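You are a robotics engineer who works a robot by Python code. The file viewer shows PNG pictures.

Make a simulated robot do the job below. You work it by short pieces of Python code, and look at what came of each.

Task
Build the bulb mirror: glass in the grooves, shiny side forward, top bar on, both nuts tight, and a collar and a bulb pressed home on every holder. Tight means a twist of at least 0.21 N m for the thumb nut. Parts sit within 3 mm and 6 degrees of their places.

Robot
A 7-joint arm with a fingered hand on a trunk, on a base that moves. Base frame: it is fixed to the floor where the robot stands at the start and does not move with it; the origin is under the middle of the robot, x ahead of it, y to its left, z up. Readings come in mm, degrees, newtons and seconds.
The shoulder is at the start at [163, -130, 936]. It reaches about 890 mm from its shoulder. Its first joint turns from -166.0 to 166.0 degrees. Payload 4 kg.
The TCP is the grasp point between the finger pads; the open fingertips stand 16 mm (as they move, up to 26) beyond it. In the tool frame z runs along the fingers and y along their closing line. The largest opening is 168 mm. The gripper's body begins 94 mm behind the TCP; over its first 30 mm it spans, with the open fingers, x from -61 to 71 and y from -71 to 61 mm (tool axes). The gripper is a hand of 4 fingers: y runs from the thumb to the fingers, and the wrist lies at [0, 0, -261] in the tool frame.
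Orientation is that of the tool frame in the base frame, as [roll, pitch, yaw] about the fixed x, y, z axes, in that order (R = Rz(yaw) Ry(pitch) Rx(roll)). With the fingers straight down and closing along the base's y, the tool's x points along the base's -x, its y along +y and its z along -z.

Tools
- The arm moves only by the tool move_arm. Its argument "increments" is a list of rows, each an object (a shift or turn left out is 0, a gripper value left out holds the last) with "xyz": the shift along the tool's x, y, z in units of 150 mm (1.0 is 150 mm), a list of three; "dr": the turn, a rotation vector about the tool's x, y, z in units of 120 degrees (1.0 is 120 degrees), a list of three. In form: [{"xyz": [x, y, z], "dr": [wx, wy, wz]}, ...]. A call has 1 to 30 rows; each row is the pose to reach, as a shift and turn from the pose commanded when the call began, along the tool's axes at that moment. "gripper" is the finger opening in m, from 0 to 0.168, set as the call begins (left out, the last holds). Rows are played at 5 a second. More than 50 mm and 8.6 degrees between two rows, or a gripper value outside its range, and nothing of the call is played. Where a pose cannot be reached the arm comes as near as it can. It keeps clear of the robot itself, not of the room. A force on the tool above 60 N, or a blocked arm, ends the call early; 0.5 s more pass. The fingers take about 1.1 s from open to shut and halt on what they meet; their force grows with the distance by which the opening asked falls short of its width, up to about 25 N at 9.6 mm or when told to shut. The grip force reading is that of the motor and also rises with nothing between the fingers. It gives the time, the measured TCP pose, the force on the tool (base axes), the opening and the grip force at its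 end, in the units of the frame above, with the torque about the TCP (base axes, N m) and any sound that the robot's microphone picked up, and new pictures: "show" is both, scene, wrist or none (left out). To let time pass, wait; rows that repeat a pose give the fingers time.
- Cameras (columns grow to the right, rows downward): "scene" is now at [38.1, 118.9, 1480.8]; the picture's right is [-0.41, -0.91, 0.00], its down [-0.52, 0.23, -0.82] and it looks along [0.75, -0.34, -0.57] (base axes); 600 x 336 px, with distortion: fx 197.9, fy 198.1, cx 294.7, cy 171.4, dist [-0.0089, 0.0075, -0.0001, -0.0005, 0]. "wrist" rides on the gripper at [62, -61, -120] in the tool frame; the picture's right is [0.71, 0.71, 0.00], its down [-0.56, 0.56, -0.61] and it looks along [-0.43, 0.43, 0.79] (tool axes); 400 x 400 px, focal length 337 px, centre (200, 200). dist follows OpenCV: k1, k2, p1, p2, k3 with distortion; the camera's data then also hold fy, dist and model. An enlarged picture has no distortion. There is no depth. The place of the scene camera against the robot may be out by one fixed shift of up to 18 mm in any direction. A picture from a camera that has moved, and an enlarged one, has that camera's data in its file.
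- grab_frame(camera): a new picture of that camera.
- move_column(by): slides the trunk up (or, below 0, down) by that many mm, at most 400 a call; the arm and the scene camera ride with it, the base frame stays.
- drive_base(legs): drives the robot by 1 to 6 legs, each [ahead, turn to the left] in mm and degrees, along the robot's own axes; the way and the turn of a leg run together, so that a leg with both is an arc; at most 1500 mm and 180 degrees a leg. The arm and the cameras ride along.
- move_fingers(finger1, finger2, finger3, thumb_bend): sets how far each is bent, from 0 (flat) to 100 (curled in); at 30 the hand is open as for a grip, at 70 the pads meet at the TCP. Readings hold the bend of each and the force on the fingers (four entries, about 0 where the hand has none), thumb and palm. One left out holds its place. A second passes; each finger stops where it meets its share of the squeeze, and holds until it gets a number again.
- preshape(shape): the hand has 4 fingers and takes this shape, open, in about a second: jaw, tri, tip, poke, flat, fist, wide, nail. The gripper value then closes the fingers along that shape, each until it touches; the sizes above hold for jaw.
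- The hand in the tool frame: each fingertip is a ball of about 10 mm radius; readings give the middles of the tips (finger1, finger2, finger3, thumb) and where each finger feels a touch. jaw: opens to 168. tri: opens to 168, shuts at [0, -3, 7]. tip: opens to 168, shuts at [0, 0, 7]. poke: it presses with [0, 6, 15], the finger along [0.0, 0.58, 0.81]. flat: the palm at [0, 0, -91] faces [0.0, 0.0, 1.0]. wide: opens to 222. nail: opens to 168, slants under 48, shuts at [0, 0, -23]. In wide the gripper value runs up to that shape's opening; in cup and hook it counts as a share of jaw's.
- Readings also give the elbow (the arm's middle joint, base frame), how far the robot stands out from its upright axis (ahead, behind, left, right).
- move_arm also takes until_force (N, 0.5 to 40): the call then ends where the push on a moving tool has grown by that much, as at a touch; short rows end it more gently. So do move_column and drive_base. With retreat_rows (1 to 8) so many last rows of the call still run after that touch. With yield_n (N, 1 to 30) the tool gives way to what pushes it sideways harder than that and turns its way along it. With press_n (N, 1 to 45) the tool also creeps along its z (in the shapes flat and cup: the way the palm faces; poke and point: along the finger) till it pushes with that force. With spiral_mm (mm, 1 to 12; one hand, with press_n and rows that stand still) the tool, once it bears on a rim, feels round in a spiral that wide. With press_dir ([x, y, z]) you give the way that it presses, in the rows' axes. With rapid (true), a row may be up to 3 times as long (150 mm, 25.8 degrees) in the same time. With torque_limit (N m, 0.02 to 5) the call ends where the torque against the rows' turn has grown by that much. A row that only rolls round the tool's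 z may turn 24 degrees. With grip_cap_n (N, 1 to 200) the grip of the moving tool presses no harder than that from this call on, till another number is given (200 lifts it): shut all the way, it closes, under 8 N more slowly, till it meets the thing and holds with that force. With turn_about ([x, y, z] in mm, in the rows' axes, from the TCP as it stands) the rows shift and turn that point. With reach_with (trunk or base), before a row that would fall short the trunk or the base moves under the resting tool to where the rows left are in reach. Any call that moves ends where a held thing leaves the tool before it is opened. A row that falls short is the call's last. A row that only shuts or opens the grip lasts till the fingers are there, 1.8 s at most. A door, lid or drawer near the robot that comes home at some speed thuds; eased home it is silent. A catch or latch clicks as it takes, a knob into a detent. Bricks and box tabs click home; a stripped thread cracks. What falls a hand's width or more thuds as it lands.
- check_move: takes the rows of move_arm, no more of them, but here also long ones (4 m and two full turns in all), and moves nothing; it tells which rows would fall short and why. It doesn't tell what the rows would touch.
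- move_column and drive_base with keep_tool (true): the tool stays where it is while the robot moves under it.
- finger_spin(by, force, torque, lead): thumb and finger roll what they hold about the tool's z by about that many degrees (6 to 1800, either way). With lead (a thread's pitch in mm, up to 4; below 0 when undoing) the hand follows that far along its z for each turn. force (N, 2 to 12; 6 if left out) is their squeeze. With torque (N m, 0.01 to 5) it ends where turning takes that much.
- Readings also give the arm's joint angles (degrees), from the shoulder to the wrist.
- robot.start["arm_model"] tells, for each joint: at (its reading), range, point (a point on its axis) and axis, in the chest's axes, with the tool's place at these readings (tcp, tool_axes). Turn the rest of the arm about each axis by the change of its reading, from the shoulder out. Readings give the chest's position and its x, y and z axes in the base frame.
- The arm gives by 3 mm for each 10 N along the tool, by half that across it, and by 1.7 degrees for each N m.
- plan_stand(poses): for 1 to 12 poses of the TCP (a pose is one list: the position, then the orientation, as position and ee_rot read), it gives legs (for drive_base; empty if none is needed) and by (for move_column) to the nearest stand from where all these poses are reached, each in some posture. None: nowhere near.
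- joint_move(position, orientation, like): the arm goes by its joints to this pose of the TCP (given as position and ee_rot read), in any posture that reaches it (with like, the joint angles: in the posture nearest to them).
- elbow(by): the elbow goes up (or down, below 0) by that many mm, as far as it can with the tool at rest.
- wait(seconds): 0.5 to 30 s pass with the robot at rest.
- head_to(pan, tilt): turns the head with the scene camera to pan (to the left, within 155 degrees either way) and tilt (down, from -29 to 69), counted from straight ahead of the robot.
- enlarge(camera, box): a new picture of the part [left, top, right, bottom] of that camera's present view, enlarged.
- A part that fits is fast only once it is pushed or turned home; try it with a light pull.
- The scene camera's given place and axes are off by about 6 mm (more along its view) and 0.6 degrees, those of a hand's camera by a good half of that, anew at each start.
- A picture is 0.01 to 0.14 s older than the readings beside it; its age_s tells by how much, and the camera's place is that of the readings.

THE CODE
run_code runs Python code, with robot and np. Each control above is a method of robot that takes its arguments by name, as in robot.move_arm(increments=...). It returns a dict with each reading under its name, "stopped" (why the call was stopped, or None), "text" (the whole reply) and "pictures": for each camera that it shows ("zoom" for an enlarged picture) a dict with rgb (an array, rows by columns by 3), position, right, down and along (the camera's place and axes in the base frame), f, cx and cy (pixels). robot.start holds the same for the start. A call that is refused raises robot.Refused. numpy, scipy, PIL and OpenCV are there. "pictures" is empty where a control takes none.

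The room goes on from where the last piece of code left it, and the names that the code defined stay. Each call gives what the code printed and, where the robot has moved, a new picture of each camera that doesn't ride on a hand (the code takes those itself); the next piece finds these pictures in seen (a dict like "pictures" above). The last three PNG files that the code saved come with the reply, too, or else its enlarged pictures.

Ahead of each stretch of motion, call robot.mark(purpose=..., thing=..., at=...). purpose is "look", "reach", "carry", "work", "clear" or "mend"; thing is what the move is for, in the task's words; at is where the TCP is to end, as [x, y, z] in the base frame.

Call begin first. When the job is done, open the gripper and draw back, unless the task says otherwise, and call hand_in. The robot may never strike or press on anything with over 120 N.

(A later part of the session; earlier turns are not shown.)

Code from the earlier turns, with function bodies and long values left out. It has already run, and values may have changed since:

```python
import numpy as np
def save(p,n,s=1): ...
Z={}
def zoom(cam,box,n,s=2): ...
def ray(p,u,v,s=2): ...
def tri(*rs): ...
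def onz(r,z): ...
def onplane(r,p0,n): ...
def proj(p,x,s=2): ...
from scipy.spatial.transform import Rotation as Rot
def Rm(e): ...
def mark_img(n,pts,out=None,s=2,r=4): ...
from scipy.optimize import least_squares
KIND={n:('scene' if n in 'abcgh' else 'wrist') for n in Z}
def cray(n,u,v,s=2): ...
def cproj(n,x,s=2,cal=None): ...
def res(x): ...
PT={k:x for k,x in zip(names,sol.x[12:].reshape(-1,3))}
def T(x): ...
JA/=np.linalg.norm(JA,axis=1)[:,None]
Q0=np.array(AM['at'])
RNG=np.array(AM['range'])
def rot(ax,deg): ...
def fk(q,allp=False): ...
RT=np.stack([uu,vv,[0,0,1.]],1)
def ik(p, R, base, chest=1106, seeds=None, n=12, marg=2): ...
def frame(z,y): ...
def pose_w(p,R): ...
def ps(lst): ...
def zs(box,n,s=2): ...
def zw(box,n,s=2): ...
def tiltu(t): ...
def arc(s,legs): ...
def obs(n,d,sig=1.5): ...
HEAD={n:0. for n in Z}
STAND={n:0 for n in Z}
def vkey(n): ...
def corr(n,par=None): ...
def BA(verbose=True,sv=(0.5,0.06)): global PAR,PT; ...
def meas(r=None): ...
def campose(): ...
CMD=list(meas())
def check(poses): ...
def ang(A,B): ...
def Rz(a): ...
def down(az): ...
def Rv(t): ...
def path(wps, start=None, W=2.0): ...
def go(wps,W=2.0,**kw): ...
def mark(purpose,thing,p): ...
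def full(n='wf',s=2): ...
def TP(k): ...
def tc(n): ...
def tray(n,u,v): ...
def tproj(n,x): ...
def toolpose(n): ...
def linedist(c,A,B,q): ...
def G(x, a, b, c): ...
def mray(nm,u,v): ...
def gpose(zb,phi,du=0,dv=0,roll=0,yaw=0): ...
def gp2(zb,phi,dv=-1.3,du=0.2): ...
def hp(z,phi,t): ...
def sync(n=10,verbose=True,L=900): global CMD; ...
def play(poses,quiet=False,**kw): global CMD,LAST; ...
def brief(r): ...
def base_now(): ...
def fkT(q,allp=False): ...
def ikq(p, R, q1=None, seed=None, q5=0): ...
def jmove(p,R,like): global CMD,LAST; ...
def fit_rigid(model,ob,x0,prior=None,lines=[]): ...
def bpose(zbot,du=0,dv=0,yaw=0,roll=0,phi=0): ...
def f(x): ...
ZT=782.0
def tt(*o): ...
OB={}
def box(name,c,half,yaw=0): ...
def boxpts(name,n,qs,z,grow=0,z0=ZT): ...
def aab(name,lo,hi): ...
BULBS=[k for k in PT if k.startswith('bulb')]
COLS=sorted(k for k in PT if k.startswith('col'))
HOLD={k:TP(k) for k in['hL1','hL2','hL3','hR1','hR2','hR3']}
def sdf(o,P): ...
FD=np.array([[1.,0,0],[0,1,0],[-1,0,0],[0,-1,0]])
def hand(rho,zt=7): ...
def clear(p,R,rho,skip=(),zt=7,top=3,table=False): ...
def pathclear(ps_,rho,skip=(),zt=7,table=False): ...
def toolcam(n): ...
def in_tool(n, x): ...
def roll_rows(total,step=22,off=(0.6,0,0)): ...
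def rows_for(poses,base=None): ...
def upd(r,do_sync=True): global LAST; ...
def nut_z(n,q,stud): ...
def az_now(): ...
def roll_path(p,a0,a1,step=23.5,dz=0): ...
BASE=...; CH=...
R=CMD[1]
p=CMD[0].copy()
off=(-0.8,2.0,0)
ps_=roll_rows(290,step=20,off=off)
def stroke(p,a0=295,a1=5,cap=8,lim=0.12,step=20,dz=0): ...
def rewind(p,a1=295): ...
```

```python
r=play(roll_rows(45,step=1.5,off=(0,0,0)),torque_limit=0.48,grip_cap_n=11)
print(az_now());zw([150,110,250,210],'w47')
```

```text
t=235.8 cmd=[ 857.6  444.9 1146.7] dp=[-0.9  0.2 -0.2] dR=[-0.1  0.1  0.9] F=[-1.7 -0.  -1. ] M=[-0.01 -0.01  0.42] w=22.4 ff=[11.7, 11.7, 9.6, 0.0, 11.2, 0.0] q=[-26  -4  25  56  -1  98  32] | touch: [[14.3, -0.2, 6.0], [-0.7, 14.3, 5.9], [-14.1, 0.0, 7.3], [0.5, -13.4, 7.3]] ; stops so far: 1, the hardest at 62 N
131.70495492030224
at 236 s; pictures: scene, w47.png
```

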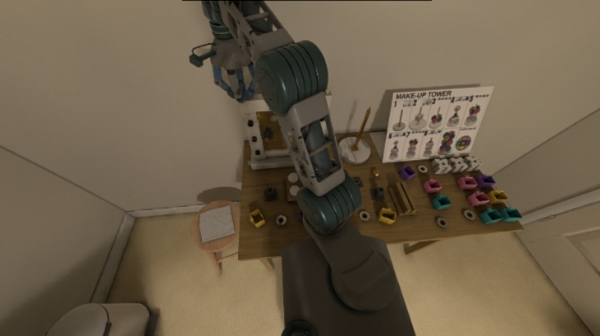

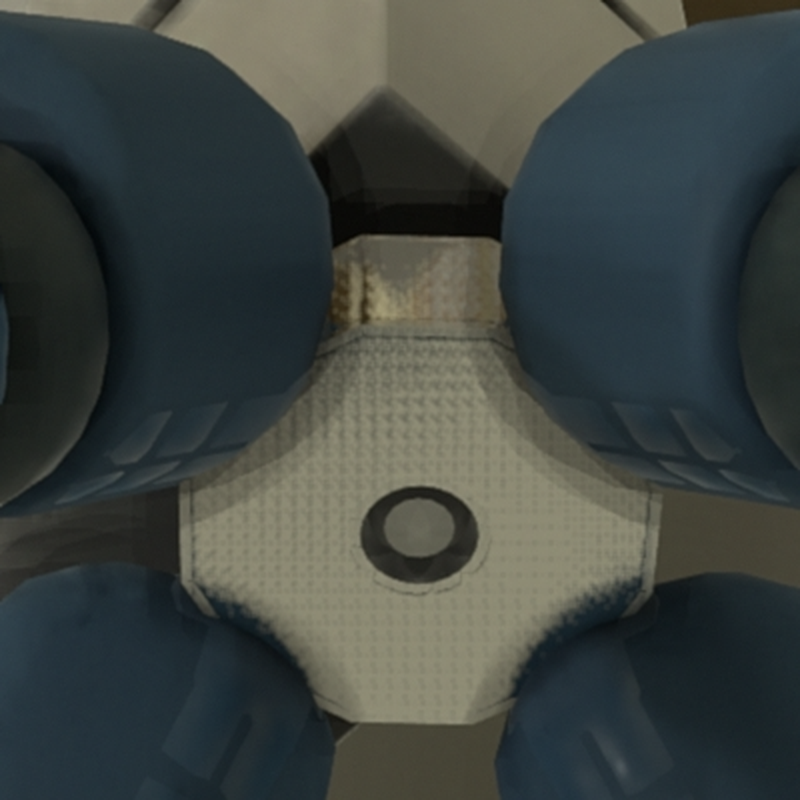

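```python
OB['nutL']=('cyl',np.array([857.7,445.1,1132.6]),14,6,2)
for k in('hTL','hTR'): HOLD[k][2]=1106.0;OB[k]=('cyl',HOLD[k]+[8,0,0],10,8,0)
def armspheres(q):
    a,b,pts=fkT(q,True);R=np.eye(3);ax=[]
    for i in range(7): ax.append(Rz(BASE[2])@R@JA[i]);R=R@rot(JA[i],q[i]-Q0[i])
    S_=[]
    for s in np.linspace(0,1,5): S_.append([*(pts[2]+s*(pts[3]-pts[2])),55])
    for s in(-35,35): S_.append([*(pts[3]+s*ax[3]),62]);S_.append([*(pts[2]+s*ax[2]),62])
    for s in np.linspace(0,1,6): S_.append([*(pts[3]+s*(pts[4]-pts[3])),52])
    for s in(-22,22): S_.append([*(pts[4]+s*ax[4]),48])
    for s in(-15,15): S_.append([*(pts[5]+s*ax[5]),46])
    return np.array(S_)
def hand(rho,zt=7):
    rho=np.broadcast_to(rho,4);zt=np.broadcast_to(zt,4);S_=[]
    for e,rr,z in zip(FD,rho,zt):
        b=np.array([46,-96.]);t=np.array([rr,z],float);d=np.linalg.norm(t-b);a=np.arctan2(t[0]-b[0],t[1]-b[1])+np.arccos(np.clip((54.5**2+d*d-61.5**2)/(2*54.5*d),-1,1));k=b+54.5*np.array([np.sin(a),np.cos(a)])
        for s in np.linspace(0,1,5): q=b+s*(k-b);S_.append([*(e*q[0]+[0,0,q[1]]),14])
        for s in np.linspace(.2,.8,4): q=k+s*(t-k);S_.append([*(e*q[0]+[0,0,q[1]]),12])
        S_.append([*(e*t[0]+[0,0,t[1]]),9]);S_.append([*(e*35+[0,0,-120]),26])
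    S_+=[[0,0,-125,48],[0,0,-150,42],[0,0,-180,36],[0,0,-215,45],[67,-66,-127,19],[50,-50,-145,12],[35,-35,-160,12]]
    return np.array(S_)
def clearq(q,rho,skip=(),top=2,held=None):
    a,b=fkT(q);H=hand(rho)
    if held is not None: H=np.vstack([H,held])
    A=armspheres(q);P=np.vstack([a+H[:,:3]@b.T,A[:,:3]]);rr=np.r_[H[:,3],A[:,3]]
    d={k:float((sdf(o,P)-rr).min().round(1)) for k,o in OB.items() if k not in skip};d['table']=float((P[:,2]-rr-ZT).min().round(1))
    # own trunk plate and first link against hand and wrist
    Pl=(P-[BASE[0],BASE[1],0])@Rz(BASE[2]);m=np.r_[np.ones(len(H),bool),np.arange(len(A))>=11]
    d['plate']=float((sdf(('box',np.array([20,45,898.]),np.array([152,150,48.]),np.eye(3)),Pl[m])-rr[m]).min().round(1))
    j2=fkT(q,True)[2][1];d['shoulder']=float((sdf(('cyl',np.array([j2[0],j2[1],1060.]),75,110,2),P[m])-rr[m]).min().round(1))
    return sorted(d.items(),key=lambda a:a[1])[:top]
def horiz(az): return Rv(90)@down(az)
B0=BASE
for bu in(180,240):
    BASE=(bu,B0[1]+0.7,B0[2])
    for k in['hR1','hL1','hR3','hL3','hTL']:
        for q1 in(60,30,0,-30,-60):
            p=np.array([800,HOLD[k][1],HOLD[k][2]])
            q,e=ikq(p,horiz(90),q1=q1,seed=[q1,-q1*1.8-20,20,120,0,-50,45])
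            print(bu,k,q.round(0),round(e,1),clearq(q,27,skip=BULBS+COLS+[k]))
BASE=B0
```

```text
180 hR1 [  83. -129.   85.   89.   83.  -44.  126.] 0.0 [('tray', 23.4), ('postR', 27.0)]
180 hR1 [  55.  -77.   77.  115.  -62. -114.  -14.] 0.1 [('tray', 23.4), ('postR', 26.9)]
180 hR1 [  54.  -77.   77.  115.  -62. -114.  -14.] 0.2 [('tray', 23.4), ('postR', 26.9)]
180 hR1 [ -49.   65.   74.  125.   43. -114.   85.] 0.1 [('tray', 23.4), ('postR', 27.0)]
180 hR1 [-89. 128.  84.  90. -83. -49. -36.] 0.0 [('tray', 23.4), ('postR', 27.0)]
180 hL1 [  54. -127.  111.   14.   75.  -10.   78.] 0.0 [('blockA', 6.4), ('yellow1', 11.6)]
180 hL1 [  36. -113.   93.   60.   83.  -12.  107.] 0.0 [('blockA', 6.4), ('yellow1', 7.4)]
180 hL1 [-94.  62.  84.  92.  83. -59. 127.] 0.1 [('blockA', 6.4), ('yellow1', 6.7)]
180 hL1 [ -53.   33.   76.  120.  -54. -114.   -6.] 0.0 [('blockA', 6.4), ('yellow1', 11.8)]
180 hL1 [ -60.   43.   75.  118.  -52. -111.   -5.] 0.0 [('blockA', 6.3), ('yellow1', 12.0)]
180 hR3 [  69. -119.   49.  124.   83.  -40.  125.] 0.0 [('postR', 27.0), ('bar', 32.7)]
180 hR3 [  68. -119.   49.  124.   83.  -40.  125.] 0.1 [('postR', 27.0), ('bar', 32.7)]
180 hR3 [  68. -119.   48.  124.   83.  -40.  125.] 0.2 [('postR', 26.9), ('bar', 32.7)]
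180 hR3 [-74. 118.  48. 125. -83. -45. -36.] 0.1 [('postR', 27.0), ('bar', 32.7)]
180 hR3 [-74. 118.  48. 125. -83. -45. -36.] 0.0 [('postR', 27.0), ('bar', 32.7)]
180 hL3 [  60. -132.   70.   60.   75.  -12.   83.] 0.0 [('postL', 27.0), ('bar', 32.8)]
180 hL3 [  31. -109.   58.   93.   83.  -11.  105.] 0.0 [('postL', 27.0), ('bar', 32.7)]
180 hL3 [  31. -109.   58.   93.   83.  -11.  105.] 0.1 [('postL', 27.0), ('bar', 32.7)]
180 hL3 [-78.  41.  48. 127.  83. -53. 127.] 0.1 [('postL', 26.9), ('bar', 32.7)]
180 hL3 [-79.  41.  48. 127.  83. -53. 127.] 0.0 [('postL', 27.0), ('bar', 32.7)]
180 hTL [  60. -128.   47.   94.   75.  -18.   93.] 0.0 [('bar', 27.0), ('glass', 39.4)]
180 hTL [  30. -105.   37.  120.   83.  -15.  111.] 0.0 [('bar', 27.0), ('glass', 39.4)]
180 hTL [  30. -105.   37.  120.   83.  -15.  111.] 0.1 [('bar', 26.9), ('glass', 39.3)]
180 hTL [-63.  34.  25. 146.  75. -60. 118.] 0.0 [('bar', 27.0), ('glass', 39.3)]
180 hTL [-63.  34.  25. 146.  75. -60. 118.] 0.0 [('bar', 27.0), ('glass', 39.4)]
240 hR1 [  84. -109.   81.  104.  -78. -114.  -32.] 0.1 [('tray', 23.4), ('postR', 27.0)]
240 hR1 [  84. -109.   81.  104.  -78. -114.  -32.] 0.2 [('tray', 23.4), ('postR', 26.9)]
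240 hR1 [  84. -109.   81.  104.  -78. -114.  -31.] 0.3 [('tray', 23.4), ('postR', 26.9)]
240 hR1 [ -78.   98.   77.  116.   59. -114.  102.] 0.1 [('tray', 23.4), ('postR', 26.9)]
240 hR1 [-133.  134.   78.   92.   38.  -81.   83.] 32.9 [('purple1', -3.9), ('tray', 20.1)]
240 hL1 [  53. -134.   98.   45.   83.   -8.   97.] 2.6 [('plate', -8.3), ('blockA', 7.2)]
240 hL1 [  53. -134.   98.   45.   83.   -8.   97.] 2.6 [('plate', -8.3), ('blockA', 7.2)]
240 hL1 [-114.   80.   84.   91.   83.  -56.  127.] 0.2 [('blockA', 6.4), ('yellow1', 6.8)]
240 hL1 [-114.   80.   84.   91.   83.  -56.  127.] 0.1 [('blockA', 6.4), ('yellow1', 6.7)]
240 hL1 [ -73.   56.   74.  125.  -42. -114.    6.] 0.0 [('blockA', 6.4), ('yellow1', 14.1)]
240 hR3 [  78. -134.   45.  130.   83.  -35.  127.] 9.4 [('postR', 21.5), ('bar', 27.3)]
240 hR3 [  78. -134.   45.  130.   83.  -35.  127.] 9.4 [('postR', 21.5), ('bar', 27.3)]
240 hR3 [  78. -134.   45.  130.   83.  -35.  127.] 9.4 [('postR', 21.6), ('bar', 27.3)]
240 hR3 [-87. 134.  45. 130. -83. -42. -37.] 7.3 [('postR', 22.6), ('bar', 28.3)]
240 hR3 [-87. 134.  45. 130. -83. -42. -37.] 7.3 [('postR', 22.6), ('bar', 28.3)]
240 hL3 [  53. -134.   64.   78.   83.   -7.   96.] 1.9 [('postL', 25.9), ('bar', 31.8)]
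240 hL3 [  53. -134.   63.   78.   83.   -7.   96.] 1.9 [('postL', 25.9), ('bar', 31.8)]
240 hL3 [  53. -134.   63.   78.   83.   -7.   96.] 1.9 [('postL', 25.9), ('bar', 31.8)]
240 hL3 [-99.  62.  48. 128.  83. -54. 127.] 0.2 [('postL', 26.9), ('bar', 32.7)]
240 hL3 [-99.  62.  48. 128.  83. -54. 127.] 0.1 [('postL', 27.0), ('bar', 32.7)]
240 hTL [  56. -134.   43.  106.   83.  -11.  103.] 0.0 [('bar', 27.0), ('glass', 39.4)]
240 hTL [  56. -134.   43.  107.   83.  -11.  103.] 0.1 [('bar', 27.0), ('glass', 39.3)]
240 hTL [  55. -134.   42.  107.   83.  -11.  103.] 0.2 [('bar', 26.9), ('glass', 39.3)]
240 hTL [-86.  63.  21. 146.  62. -65. 105.] 0.1 [('bar', 26.9), ('glass', 39.3)]
240 hTL [-86.  63.  21. 146.  62. -65. 105.] 0.0 [('bar', 27.0), ('glass', 39.3)]
at 236 s; pictures: none, as the robot has not moved
```

```python
def ikbest(p,R,seeds,ref=None,w=None):
    best=None
    for sd in seeds:
        def f(q):
            a,b=fkT(q);x=(q-RNG.mean(1))/(RNG[:,1]-RNG[:,0])*2
            return np.r_[a-p,200*Rot.from_matrix(b.T@R).as_rotvec(),0.3*x**3,0.002*q[4],[] if ref is None else 0.002*(q-ref)]
        s=least_squares(f,np.clip(sd,RNG[:,0]+1.1,RNG[:,1]-1.1),bounds=(RNG[:,0]+1,RNG[:,1]-1),max_nfev=150)
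        if best is None or s.cost<best.cost: best=s
    return best.x,np.linalg.norm(best.fun[:6])
HS=[[0,-15,40,110,0,-60,45],[-30,20,40,110,0,-60,45],[30,-50,40,110,30,-50,45]]
VS=[[0,0,50,80,0,50,45],[40,0,50,80,0,50,45]]
CH0=CH
for bu,ch in[(40,1106),(90,1106),(40,1000),(90,1000),(130,950)]:
    BASE=(bu,B0[1]+2,B0[2]);CH=ch;print('==',bu,ch)
    for k,u in[('hR1',760),('hL1',760),('hR3',760),('hL3',760),('hTR',760),('hL1',826)]:
        q,e=ikbest(np.array([u,*HOLD[k][1:]]),horiz(90),HS);print(' ',k,q.round(0),round(e,1),end='')
    print()
    for k,z in[('colH',850),('colC',798),('bulbB4',890)]:
        q,e=ikbest(np.r_[TP(k)[:2],z],down(90),VS);print(' ',k,q.round(0),round(e,1),end='')
    print()
BASE=B0;CH=CH0
```

```text
== 40 1106
  hR1 [ -28.   31.   71.  118.   31. -100.   76.] 0.0  hL1 [-94.  74.  82.  71.  39. -57.  79.] 0.0  hR3 [  70. -106.   51.  100.   56.  -45.   91.] 0.0  hL3 [-89.  68.  49.  98.  33. -52.  72.] 0.0  hTR [-63.  78.  27. 122. -28. -55.  21.] 0.0  hL1 [-79.  59.  84.  64.  32. -54.  72.] 0.0
  colH [50.  2. 59. 59. -0. 63. -8.] 0.0  colC [-54.  84.  36. 117.   0.  27.  15.] 0.0  bulbB4 [-14.   2.  45.  75.  -0.  60.  56.] 0.0
== 90 1106
  hR1 [ -44.   55.   73.  118.   45. -106.   89.] 0.0  hL1 [ -58.   46.   78.  107.  -67. -103.  -22.] 0.0  hR3 [  80. -120.   50.  104.   62.  -44.   98.] 0.0  hL3 [-98.  75.  47. 104.  40. -54.  79.] 0.0  hTR [-82. 100.  28. 121. -34. -54.  16.] 0.0  hL1 [-91.  70.  83.  69.  37. -57.  77.] 0.0
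  colH [ 51.   6.  51.  73.  -0.  56. -12.] 0.0  colC [-62.  96.  33. 123.   0.  24.  10.] 0.0  bulbB4 [-17.   5.  35.  93.  -0.  52.  56.] 0.0
== 40 1000
  hR1 [  75. -111.   62.   91.   57.  -47.   94.] 0.0  hL1 [-92.  71.  60.  90.  36. -55.  76.] 0.0  hR3 [-53.  83.  21. 122. -45. -43.  10.] 0.0  hL3 [-82.  61.  30. 105.  27. -41.  63.] 0.0  hTR [-66.  78.  11. 116. -17. -36.  35.] 0.0  hL1 [-80.  62.  64.  80.  28. -50.  67.] 0.0
  colH [51.  1. 51. 52. -0. 78. -8.] 0.0  colC [-54.  83.  18. 117.  -0.  45.  15.] 0.0  bulbB4 [-13.   1.  38.  66.  -0.  76.  56.] 0.0
== 90 1000
  hR1 [ -41.   49.   51.  136.   54. -100.   98.] 0.0  hL1 [-102.   79.   59.   95.   43.  -56.   83.] 0.0  hR3 [-71. 106.  23. 120. -51. -40.   7.] 0.0  hL3 [-91.  69.  26. 111.  30. -43.  67.] 0.0  hTR [-75.  91.   7. 122. -22. -37.  31.] 0.0  hL1 [-89.  69.  61.  88.  34. -54.  73.] 0.0
  colH [ 53.   3.  42.  67.  -0.  71. -12.] 0.0  colC [-61.  95.  15. 123.  -0.  43.  10.] 0.0  bulbB4 [-15.   2.  26.  85.  -0.  69.  57.] 0.0
== 130 950
  hR1 [  88. -131.   50.  107.   67.  -44.  103.] 0.0  hL1 [  44. -119.   64.   77.   79.  -13.   95.] 0.0  hR3 [-74. 113.  11. 125. -51. -33.  12.] 0.0  hL3 [-96.  72.  15. 116.  29. -37.  64.] 0.0  hTR [-72.  92.  -8. 128. -23. -28.  34.] 0.0  hL1 [-93.  72.  49. 100.  37. -53.  76.] 0.0
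  colH [ 56.   3.  34.  70.  -0.  76. -15.] 0.0  colC [-63. 101.   3. 126.  -0.  51.   6.] 0.0  bulbB4 [-16.   3.  15.  90.  -0.  74.  57.] 0.0
at 236 s; pictures: none, as the robot has not moved
```

```python
Z['full1']=dict(Z['p'],f=197.9,cx=294.7,cy=171.4);KIND['full1']='scene';HEAD['full1']=0;STAND['full1']=0
for nm,q,z in[('bench foot',(365,525),0),('bench foot',(352,552),0),('floor tray',(395,592),60),('floor tray',(385,670),60),('picture bottom',(480,670),0),('picture bottom',(560,670),0),('bench top',(186,456),750),('bench top',(0,650),750)]: print(nm,onz(tray('full1',*q),z))
for k in COLS:
    res_=[(az,min([clear(np.r_[TP(k)[:2],798+h],down(az),33,skip=[k],top=1)[0] for h in(0,10,20,35,60)],key=lambda a:a[1])) for az in range(45,136,15)]
    print(k,res_)
```

```text
bench foot [-28.3 992.3   0. ]
bench foot [-114.8  986.4    0. ]
floor tray [-171.9  758.6   60. ]
floor tray [-347.7  685.2   60. ]
picture bottom [-283.2  434.1   -0. ]
picture bottom [-218.1  204.6    0. ]
bench top [-18.7 993.3 750. ]
bench top [-341.9 1024.1  750. ]
colA [(45, ('yellow2', -4.4)), (60, ('yellow2', 2.5)), (75, ('yellow2', 12.7)), (90, ('yellow2', 12.3)), (105, ('yellow2', 0.5)), (120, ('yellow2', -6.7)), (135, ('yellow2', -4.4))]
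colB [(45, ('tray', -8.1)), (60, ('tray', 1.9)), (75, ('tray', 7.4)), (90, ('bulbF1', -3.5)), (105, ('bulbF1', -12.1)), (120, ('tray', -10.3)), (135, ('tray', -8.1))]
colC [(45, ('colA', 45.3)), (60, ('colA', 38.5)), (75, ('colA', 36.0)), (90, ('colA', 38.2)), (105, ('colA', 44.7)), (120, ('colA', 54.2)), (135, ('colA', 45.3))]
colD [(45, ('bulbF2', -18.1)), (60, ('bulbF2', -12.6)), (75, ('tray', -7.7)), (90, ('bulbF1', -2.1)), (105, ('tray', -7.7)), (120, ('tray', -10.6)), (135, ('bulbF2', -18.1))]
colE [(45, ('yellow1', -3.2)), (60, ('yellow1', 5.9)), (75, ('purple1', 16.6)), (90, ('yellow1', 24.7)), (105, ('yellow1', 12.5)), (120, ('yellow1', 2.5)), (135, ('yellow1', -3.2))]
colF [(45, ('sheet', -28.9)), (60, ('sheet', -20.2)), (75, ('sheet', -13.7)), (90, ('sheet', -3.3)), (105, ('sheet', -13.7)), (120, ('sheet', -20.2)), (135, ('sheet', -22.5))]
colG [(45, ('teal1', -4.6)), (60, ('teal1', 7.3)), (75, ('teal1', 19.3)), (90, ('teal1', 9.6)), (105, ('teal1', 0.3)), (120, ('teal1', -5.4)), (135, ('teal1', -4.6))]
colH [(45, ('teal2', -17.1)), (60, ('teal2', -6.5)), (75, ('pink3', 1.4)), (90, ('teal2', -4.8)), (105, ('teal2', -10.9)), (120, ('teal2', -16.3)), (135, ('teal2', -17.1))]
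at 236 s; pictures: none, as the robot has not moved
```

```python
zs([370,75,510,200],'s30')
Z['full2']=dict(Z['s30'],f=197.9,cx=294.7,cy=171.4);KIND['full2']='scene'
top=onplane(tray('full2',392*2,92*2),[0,-120.6,0],[0,1,0]);print('card top',top)
lean=np.arctan2(top[0]-795,top[2]-782);Rs_=rot([0,1,0],np.degrees(lean))
OB['sheet']=('box',np.array([795,-335,782])+Rs_@[20,0,160],np.array([20,215,160.]),Rs_)
cF=TP('colF');print([(az,min([clear(np.r_[cF[:2],798+h],down(az),32,skip=['colF'],top=1)[0] for h in(0,10,20,35,60)],key=lambda a:a[1])) for az in range(75,111,5)])
```

```text
card top [ 959.6 -120.6 1038.2]
[(75, ('white1', 1.6)), (80, ('white1', 4.1)), (85, ('white1', 7.2)), (90, ('white1', 9.2)), (95, ('white1', 5.1)), (100, ('white1', 1.5)), (105, ('white1', -1.1)), (110, ('white1', -2.8))]
at 236 s; pictures: s30.png
```

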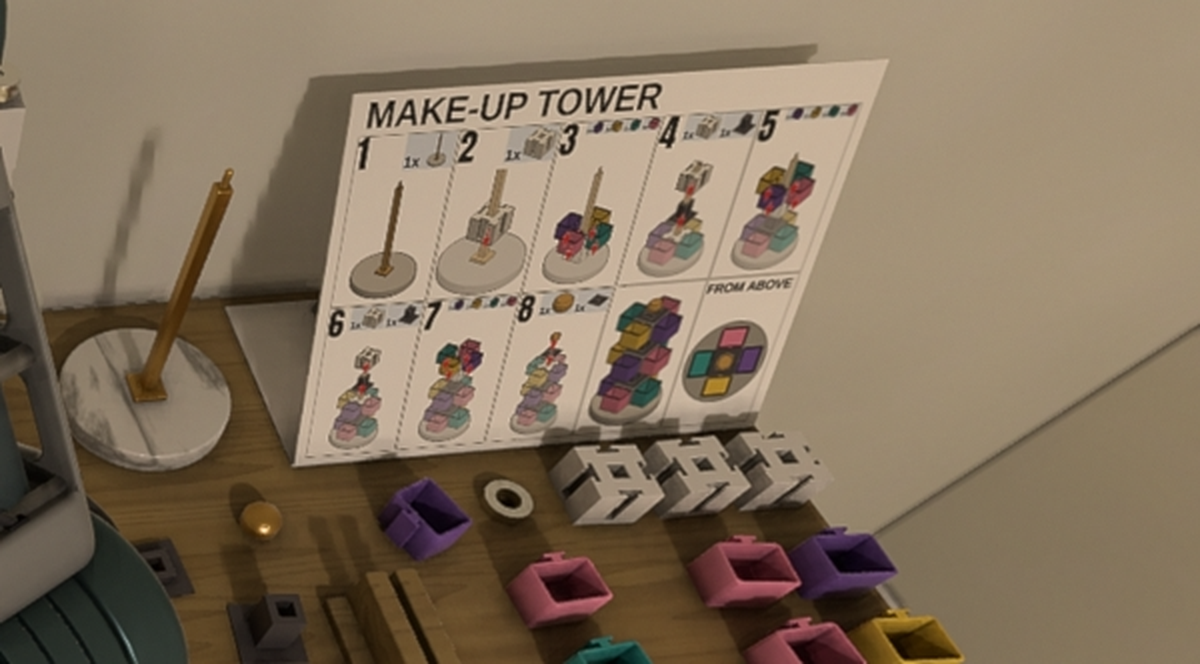

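```python
OB['goldpost']=('cyl',np.array([862,22,905.]),14,125,2);OB['marble']=('cyl',np.array([862,22,792.]),70,11,2)
p=CMD[0].copy();R=CMD[1];RC=down(90)
mark('clear','thumb nut',p+[0,0,30])
r=play([(p,R)],gripper=0.046,quiet=True)
ps_=path([(p+[0,0,28],R,15),([740,330,1165],down(120),48),([715,-180,980],RC,48),([cF[0],cF[1],870],RC,45),([cF[0],cF[1],845],RC,20)])
print(len(ps_),pathclear(ps_[1:],33,skip=['colF']),check(ps_).split('\n')[0])
mark('reach','collar',[cF[0],cF[1],798])
if 'short' not in check(ps_):
    r=play(ps_);full('w48')
```

```text
24 [('nutL', 15.1), ('bar', 18.4), 0] every row is in reach
t=242.5 cmd=[ 737.9 -284.1  845. ] dp=[-0.5 -3.4 -0.6] dR=[-0.1  0.3  0. ] F=[ 0.8 -0.7 -0.2] M=[ 0.02 -0.02  0.01] w=46.4 ff=[0.1, 0.1, 0.0, 0.0, 0.0, 0.0] q=[40 11 44 89  0 48 -7] | stops so far: 1, the hardest at 62 N
at 242 s; pictures: scene, w48.png
```

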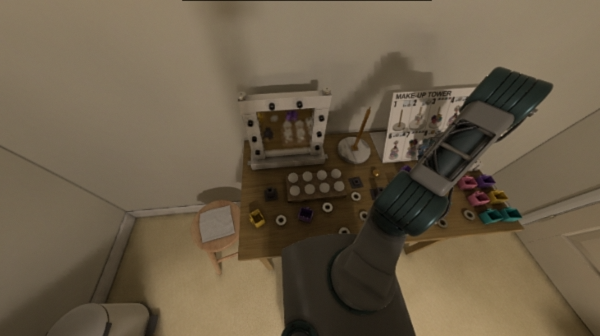

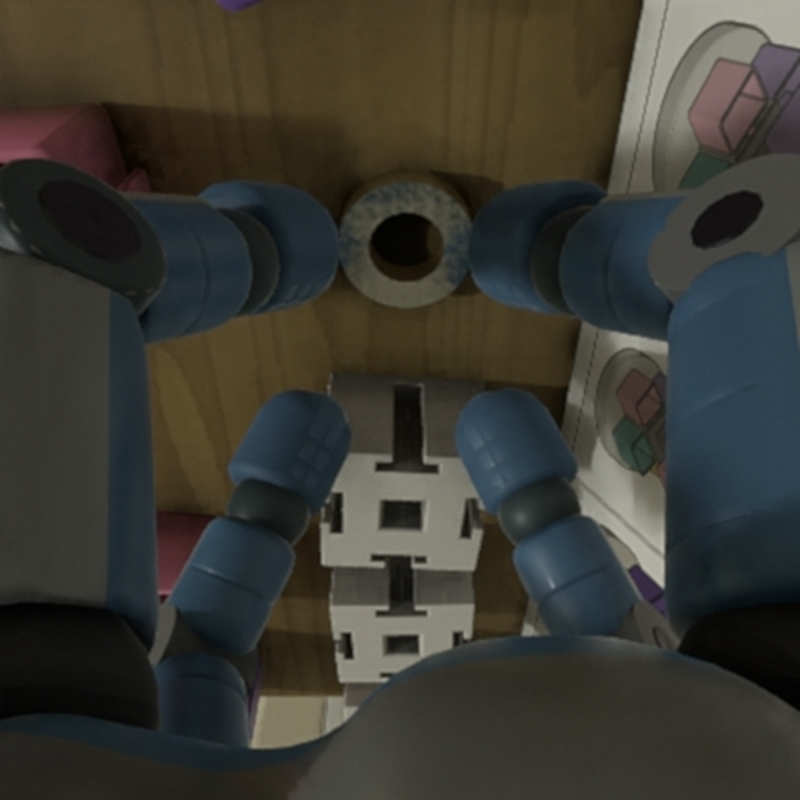

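```python
def settle_offset():
    sync(n=8,verbose=False);return meas()[0]-CMD[0]
def rel_on(n,q,zobj):
    # object (on a level plane) relative to the hand's axis, table axes
    zt=(meas()[0][2]+toolpose(n)[0][2]+CMD[0][2])/3-zobj
    x=onz(ray(toolcam(n),*q),zt)-np.array([0.5,0,0]);d=meas()[1]@x;return d
print(settle_offset())
d=rel_on('w48',(407,246),789.8);print(d,CMD[0]+d,cF,[onz(tray('w48',*q),789.8) for q in[(370,246),(444,246),(405,181),(405,307)]])
def pick_collar(d,cap=10,z=797.8):
    p=np.r_[(CMD[0]+d)[:2],z];R=CMD[1]
    r=go([(p+[0,0,22],R,20),(p+[0,0,4],R,16),(p,R,3)],W=1.5)
    r=play([(p,R)]*2,gripper=0.0,grip_cap_n=cap);print(r['fingertips']);return r
r=pick_collar(d)
zw([140,105,260,225],'w49')
mark('carry','collar',[826,265.4,1106])
r=go([(CMD[0]+[0,0,30],CMD[1],12)]);print(r['fingertips'])
zw([140,105,260,225],'w50')
```

```text
[-0.71915835 -3.44389552 -0.80330688]
[  1.07229475   3.04651043 -54.91365002] [ 739.1302807  -281.03422484  790.28965686] [ 737.88138177 -284.11900379  789.77638063] [array([ 726.6, -284.3,  789.8]), array([ 747.3, -284.3,  789.8]), array([ 736.3, -265.9,  789.8]), array([ 736.4, -303.8,  789.8])]
t=244.0 cmd=[ 739.1 -281.   797.8] dp=[ 0.3 -0.4  0.6] dR=[-0.1  0.3 -0. ] F=[ 0.4 -0.  -0.2] M=[-0.05  0.    0.03] w=46.4 ff=[0.0, 0.1, 0.1, 0.1, 0.1, 0.1] q=[39 11 50 89  0 42 -6] | stops so far: 1, the hardest at 62 N
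t=245.3 cmd=[ 739.1 -281.   797.8] dp=[ 0.3 -0.4  0.8] dR=[-0.1  0.3 -0. ] F=[0.7 0.2 1.3] M=[ 0.03  0.01 -0.02] w=32.8 ff=[7.7, 8.7, 7.5, 0.0, 9.8, 0.0] q=[39 11 50 89  0 41 -6] | mean force: [-0.03, -0.19, 0.87] ; touch: [[18.4, -1.1, 8.0], [0.9, 19.8, 7.8], [-19.1, 0.8, 8.5], [-1.5, -17.8, 8.4]] ; stops so far: 1, the hardest at 62 N
[[25.2, -0.8, 5.8], [-0.3, 27.2, 6.2], [-25.7, 0.1, 5.9], [-0.3, -24.6, 6.1]]
t=246.8 cmd=[ 739.1 -281.   827.8] dp=[-0.7  0.8  0. ] dR=[-0.1  0.3 -0. ] F=[-0.5 -0.3 -0.8] M=[ 0.   -0.01 -0.02] w=32.8 ff=[7.9, 8.2, 7.1, 0.0, 9.8, 0.1] q=[39 11 45 90  0 45 -6] | touch: [[18.4, -0.8, 8.4], [0.5, 19.8, 8.5], [-18.9, 0.8, 7.9], [-1.2, -17.1, 8.2]] ; stops so far: 1, the hardest at 62 N
[[25.2, -0.8, 5.8], [-0.3, 27.2, 6.2], [-25.7, 0.1, 5.9], [-0.3, -24.6, 6.1]]
at 247 s; pictures: scene, w49.png, w50.png
```

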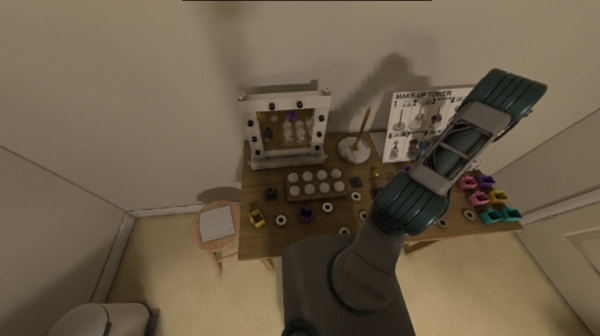

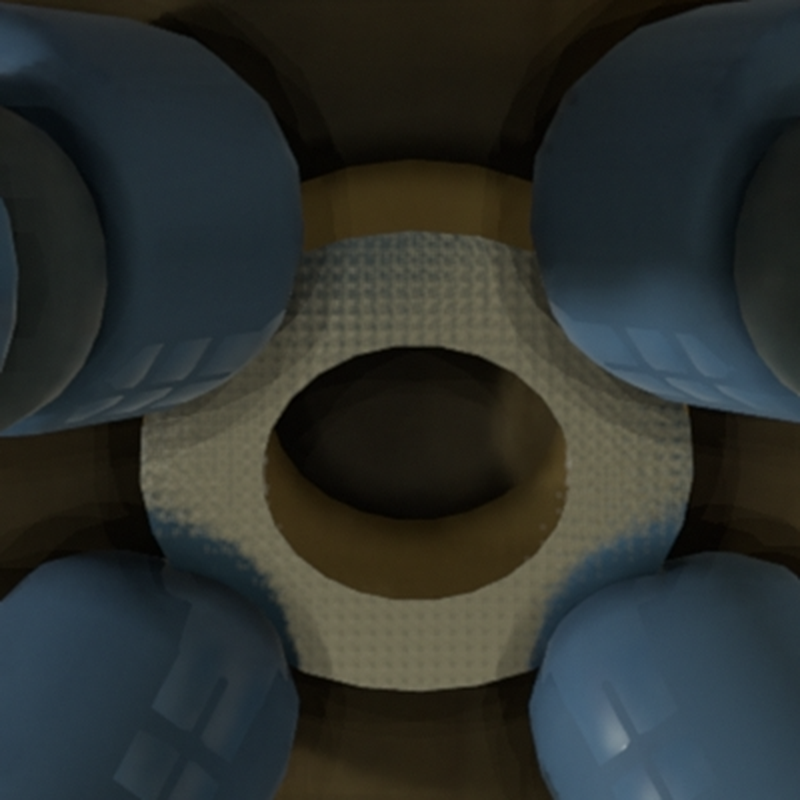

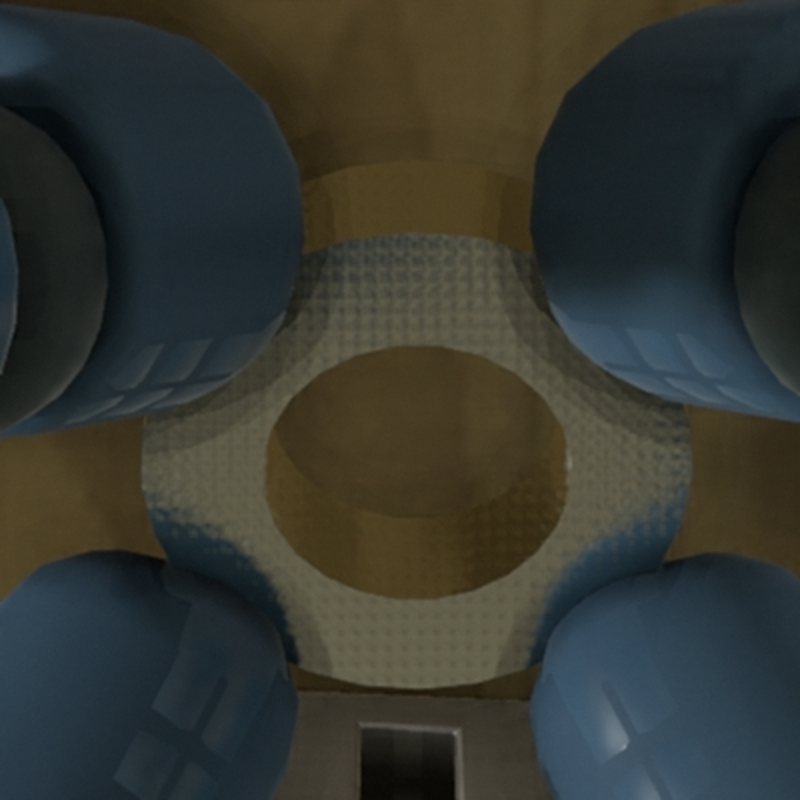

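```python
def circ(c,r,n=(0,0,1),k=90):
    n=np.array(n,float);n/=np.linalg.norm(n);a=np.cross(n,[0.3,0.9,0.1]);a/=np.linalg.norm(a);b=np.cross(n,a);t=np.linspace(0,2*np.pi,k,endpoint=False)
    return np.array(c)+r*(np.outer(np.cos(t),a)+np.outer(np.sin(t),b))
def ext(cam,c,r,n=(0,0,1)):
    U=np.array([proj(cam,x) for x in circ(c,r,n,240)]);return np.array([U[:,0].min(),U[:,0].max(),U[:,1].min(),U[:,1].max()])
cam=toolcam('w50')
def f(x): return np.r_[ext(cam,[x[0],x[1],8.4],x[2])-[266,568,346,599],ext(cam,[x[0],x[1],8.4],x[3])-[142,692,233,689],ext(cam,[x[0],x[1],8.4+x[4]],x[2])[3]-517,ext(cam,[x[0],x[1],8.4+x[4]],x[3])[2]-162]
s=least_squares(f,[0,0,10,19,8]);print(s.x.round(2),s.fun.round(1));COL=s.x
r=go([(CMD[0]+[0,0,75],CMD[1],40)])
r=upd(robot.drive_base(legs=[[-243,0]]));BASE,CH=base_now();print(BASE,CH)
RH=horiz(90)
def hover(k,u): return np.array([u,HOLD[k][1],HOLD[k][2]])
ps_=path([([560,-60,1040],Rv(35)@RC,48),(hover('hTR',720),Rv(85)@RC,48),(hover('hTR',775),RH,25)]);print(len(ps_),pathclear(ps_,27,skip=['colF']),check(ps_).split('\n')[0])
```

```text
[-0.21  1.42 10.44 18.88 10.03] [-0.5  0.5  1.1 -0.6  0.4 -0.4 -0.3 -0.1  0.6 -0.7]
t=248.0 cmd=[ 739.1 -281.   902.8] dp=[0.  0.1 0.3] dR=[-0.2  0.2 -0. ] F=[-0.4 -0.1  0.3] M=[ 0.02  0.01 -0.01] w=32.8 ff=[7.4, 8.1, 6.9, 0.0, 8.7, 0.0] q=[39 11 36 89  0 55 -7] | touch: [[17.5, -0.3, 8.1], [1.0, 19.9, 7.6], [-19.7, 0.9, 8.2], [-0.5, -16.8, 8.1]] ; stops so far: 1, the hardest at 62 N
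t=249.9 cmd=[ 499.5 -275.6  905. ] dp=[-0.1 -0.5 -0.4] dR=[0. 0. 0.] F=[-1.1 -0.4  0.6] M=[ 0.01 -0.03  0.  ] w=32.1 ff=[7.2, 8.3, 6.6, 0.0, 8.7, 0.0] q=[39 11 36 89  0 55 -6] | touch: [[17.6, -1.7, 7.7], [1.0, 20.3, 8.2], [-18.8, 1.5, 9.2], [-0.7, -17.3, 9.1]] ; stops so far: 1, the hardest at 62 N
(np.float64(36.466837221643225), np.float64(174.38629471105284), np.float64(-0.8715396198992943)) 1107.1
18 [('hTR', 39.8), ('bar', 52.0), 17] every row is in reach
at 250 s; pictures: scene
```

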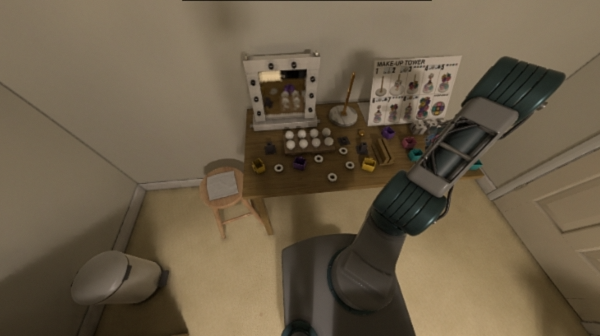

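```python
r=play(ps_);print(settle_offset())
full('w51');zw([140,65,260,225],'w52');zs([235,40,335,110],'s31')
```

```text
t=251.2 cmd=[ 518.3 -211.3  946.9] dp=[-0.7 -1.   0.2] dR=[0.1 0.1 0. ] F=[0.4 0.7 1.3] M=[-0.03 -0.02 -0.03] w=16.1 ff=[0.0, 0.0, 0.1, 0.0, 0.1, 0.0] q=[ 35  16  20 107 -11  46   2] | heard: thud ; stops so far: 1, the hardest at 62 N ; stopped in row 5: the held thing left the tool; the commanded pose is now the measured one
[-0.70483693 -1.10469336  0.28529472]
at 252 s; pictures: scene, w51.png, w52.png, s31.png
```

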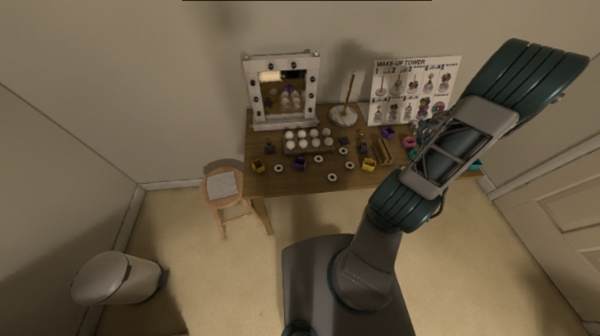

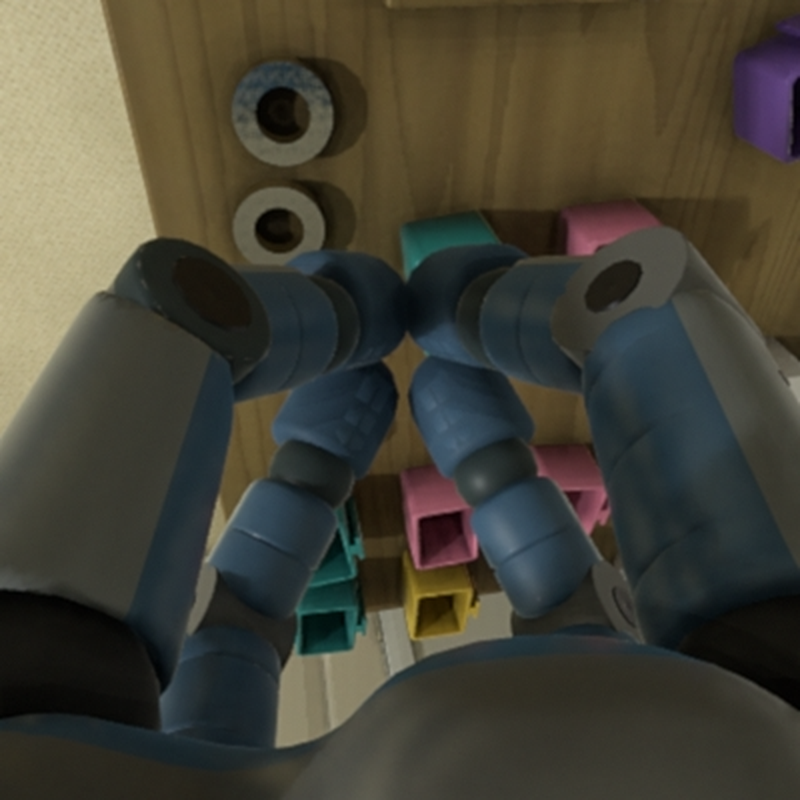

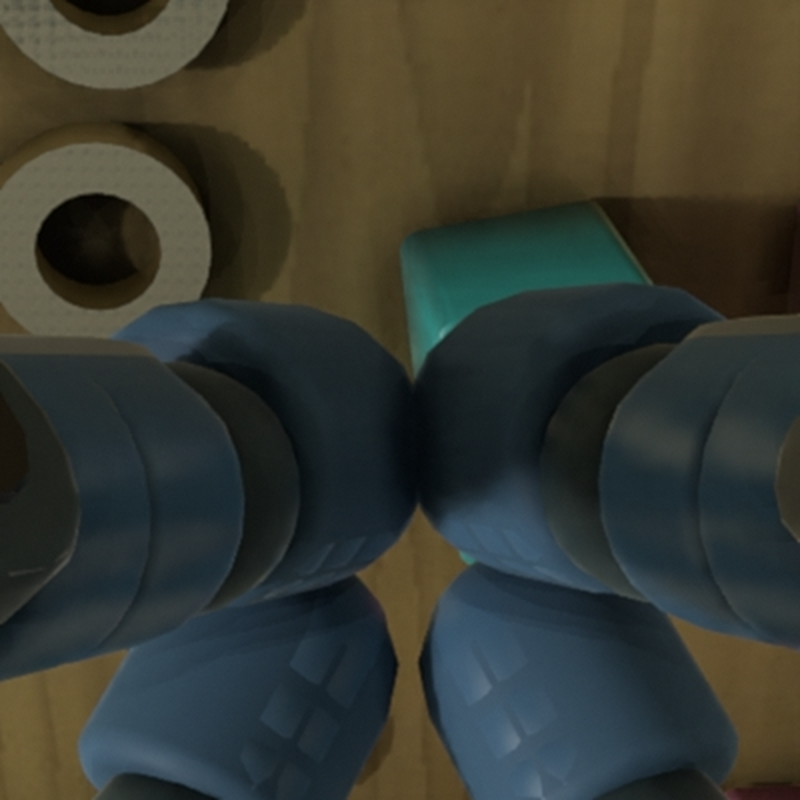

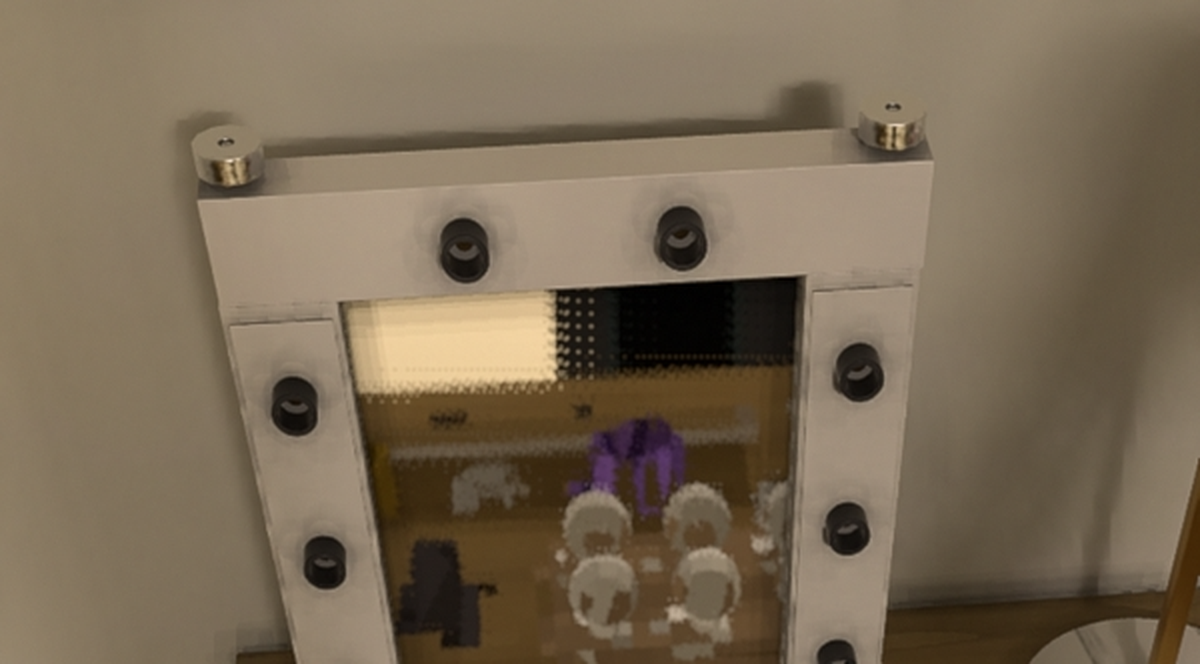

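```python
zw([90,10,190,150],'w53')
a=onz(tray('w51',283,112),789.8);g=onz(tray('w51',280,228),789.8);print(a,g,TP('colG'))
cF=a+(TP('colG')-g);PT['colF2']=RT@cF
OB['colF']=('cyl',cF-[0,0,4],19,4,2)
print([(az,min([clear(np.r_[cF[:2],797+h],down(az),32,skip=['colF'],top=1)[0] for h in(0,10,20,35,60)],key=lambda a:a[1])) for az in range(70,111,5)])
```

```text
[ 500.5 -198.8  789.8] [ 494.3 -245.4  789.8] [ 495.22930341 -247.74000018  789.78553956]
[(70, ('colG', -1.2)), (75, ('rack', 1.4)), (80, ('rack', -1.6)), (85, ('rack', -2.9)), (90, ('rack', -1.8)), (95, ('colG', -1.4)), (100, ('colG', -4.0)), (105, ('colG', -6.5)), (110, ('colG', -8.6))]
at 252 s; pictures: w53.png
```

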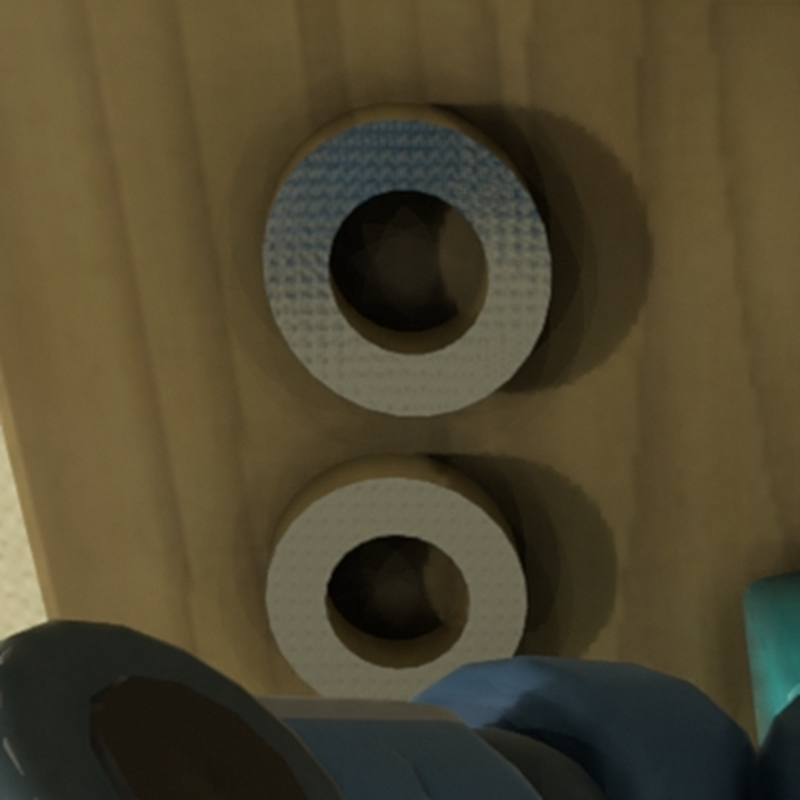

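```python
def best_az(c,rho,skip,z=797,azs=range(45,136,5),show=True):
    L=[(az,min([clear(np.r_[c[:2],z+h],down(az),rho,skip=skip,top=1)[0] for h in(0,5,10,20,35,60)],key=lambda a:a[1])) for az in azs]
    L.sort(key=lambda a:-a[1][1])
    if show: print(L[:4])
    return L[0][0]
cG=TP('colG');azG=best_az(cG,31,['colG']);best_az(cF,31,['colF','colG'])
RC=down(azG);mark('mend','collar',[cG[0],cG[1],798])
ps_=path([([cG[0],cG[1],865],RC,40),([cG[0],cG[1],840],RC,20)]);print(check(ps_).split('\n')[0])
r=play(ps_,gripper=0.044,grip_cap_n=200);print(settle_offset());full('w54');zw([140,55,260,175],'w55')
```

```text
[(80, ('colF', 4.0)), (85, ('colF', 3.9)), (75, ('colF', 1.3)), (90, ('colF', 1.3))]
[(130, ('rackfoot', 26.6)), (45, ('rackfoot', 23.6)), (125, ('rackfoot', 23.6)), (135, ('rackfoot', 23.6))]
every row is in reach
t=253.1 cmd=[ 495.2 -247.7  840. ] dp=[-0.1  0.7 -0.3] dR=[-0. -0.  0.] F=[-0.9  0.9 -0.2] M=[-0.    0.04  0.02] w=42.3 ff=[0.1, 0.0, 0.0, 0.1, 0.0, 0.1] q=[36 14 40 97  0 43  4] | stops so far: 1, the hardest at 62 N
[-0.05403054  0.72904651 -0.3342474 ]
at 253 s; pictures: scene, w54.png, w55.png
```

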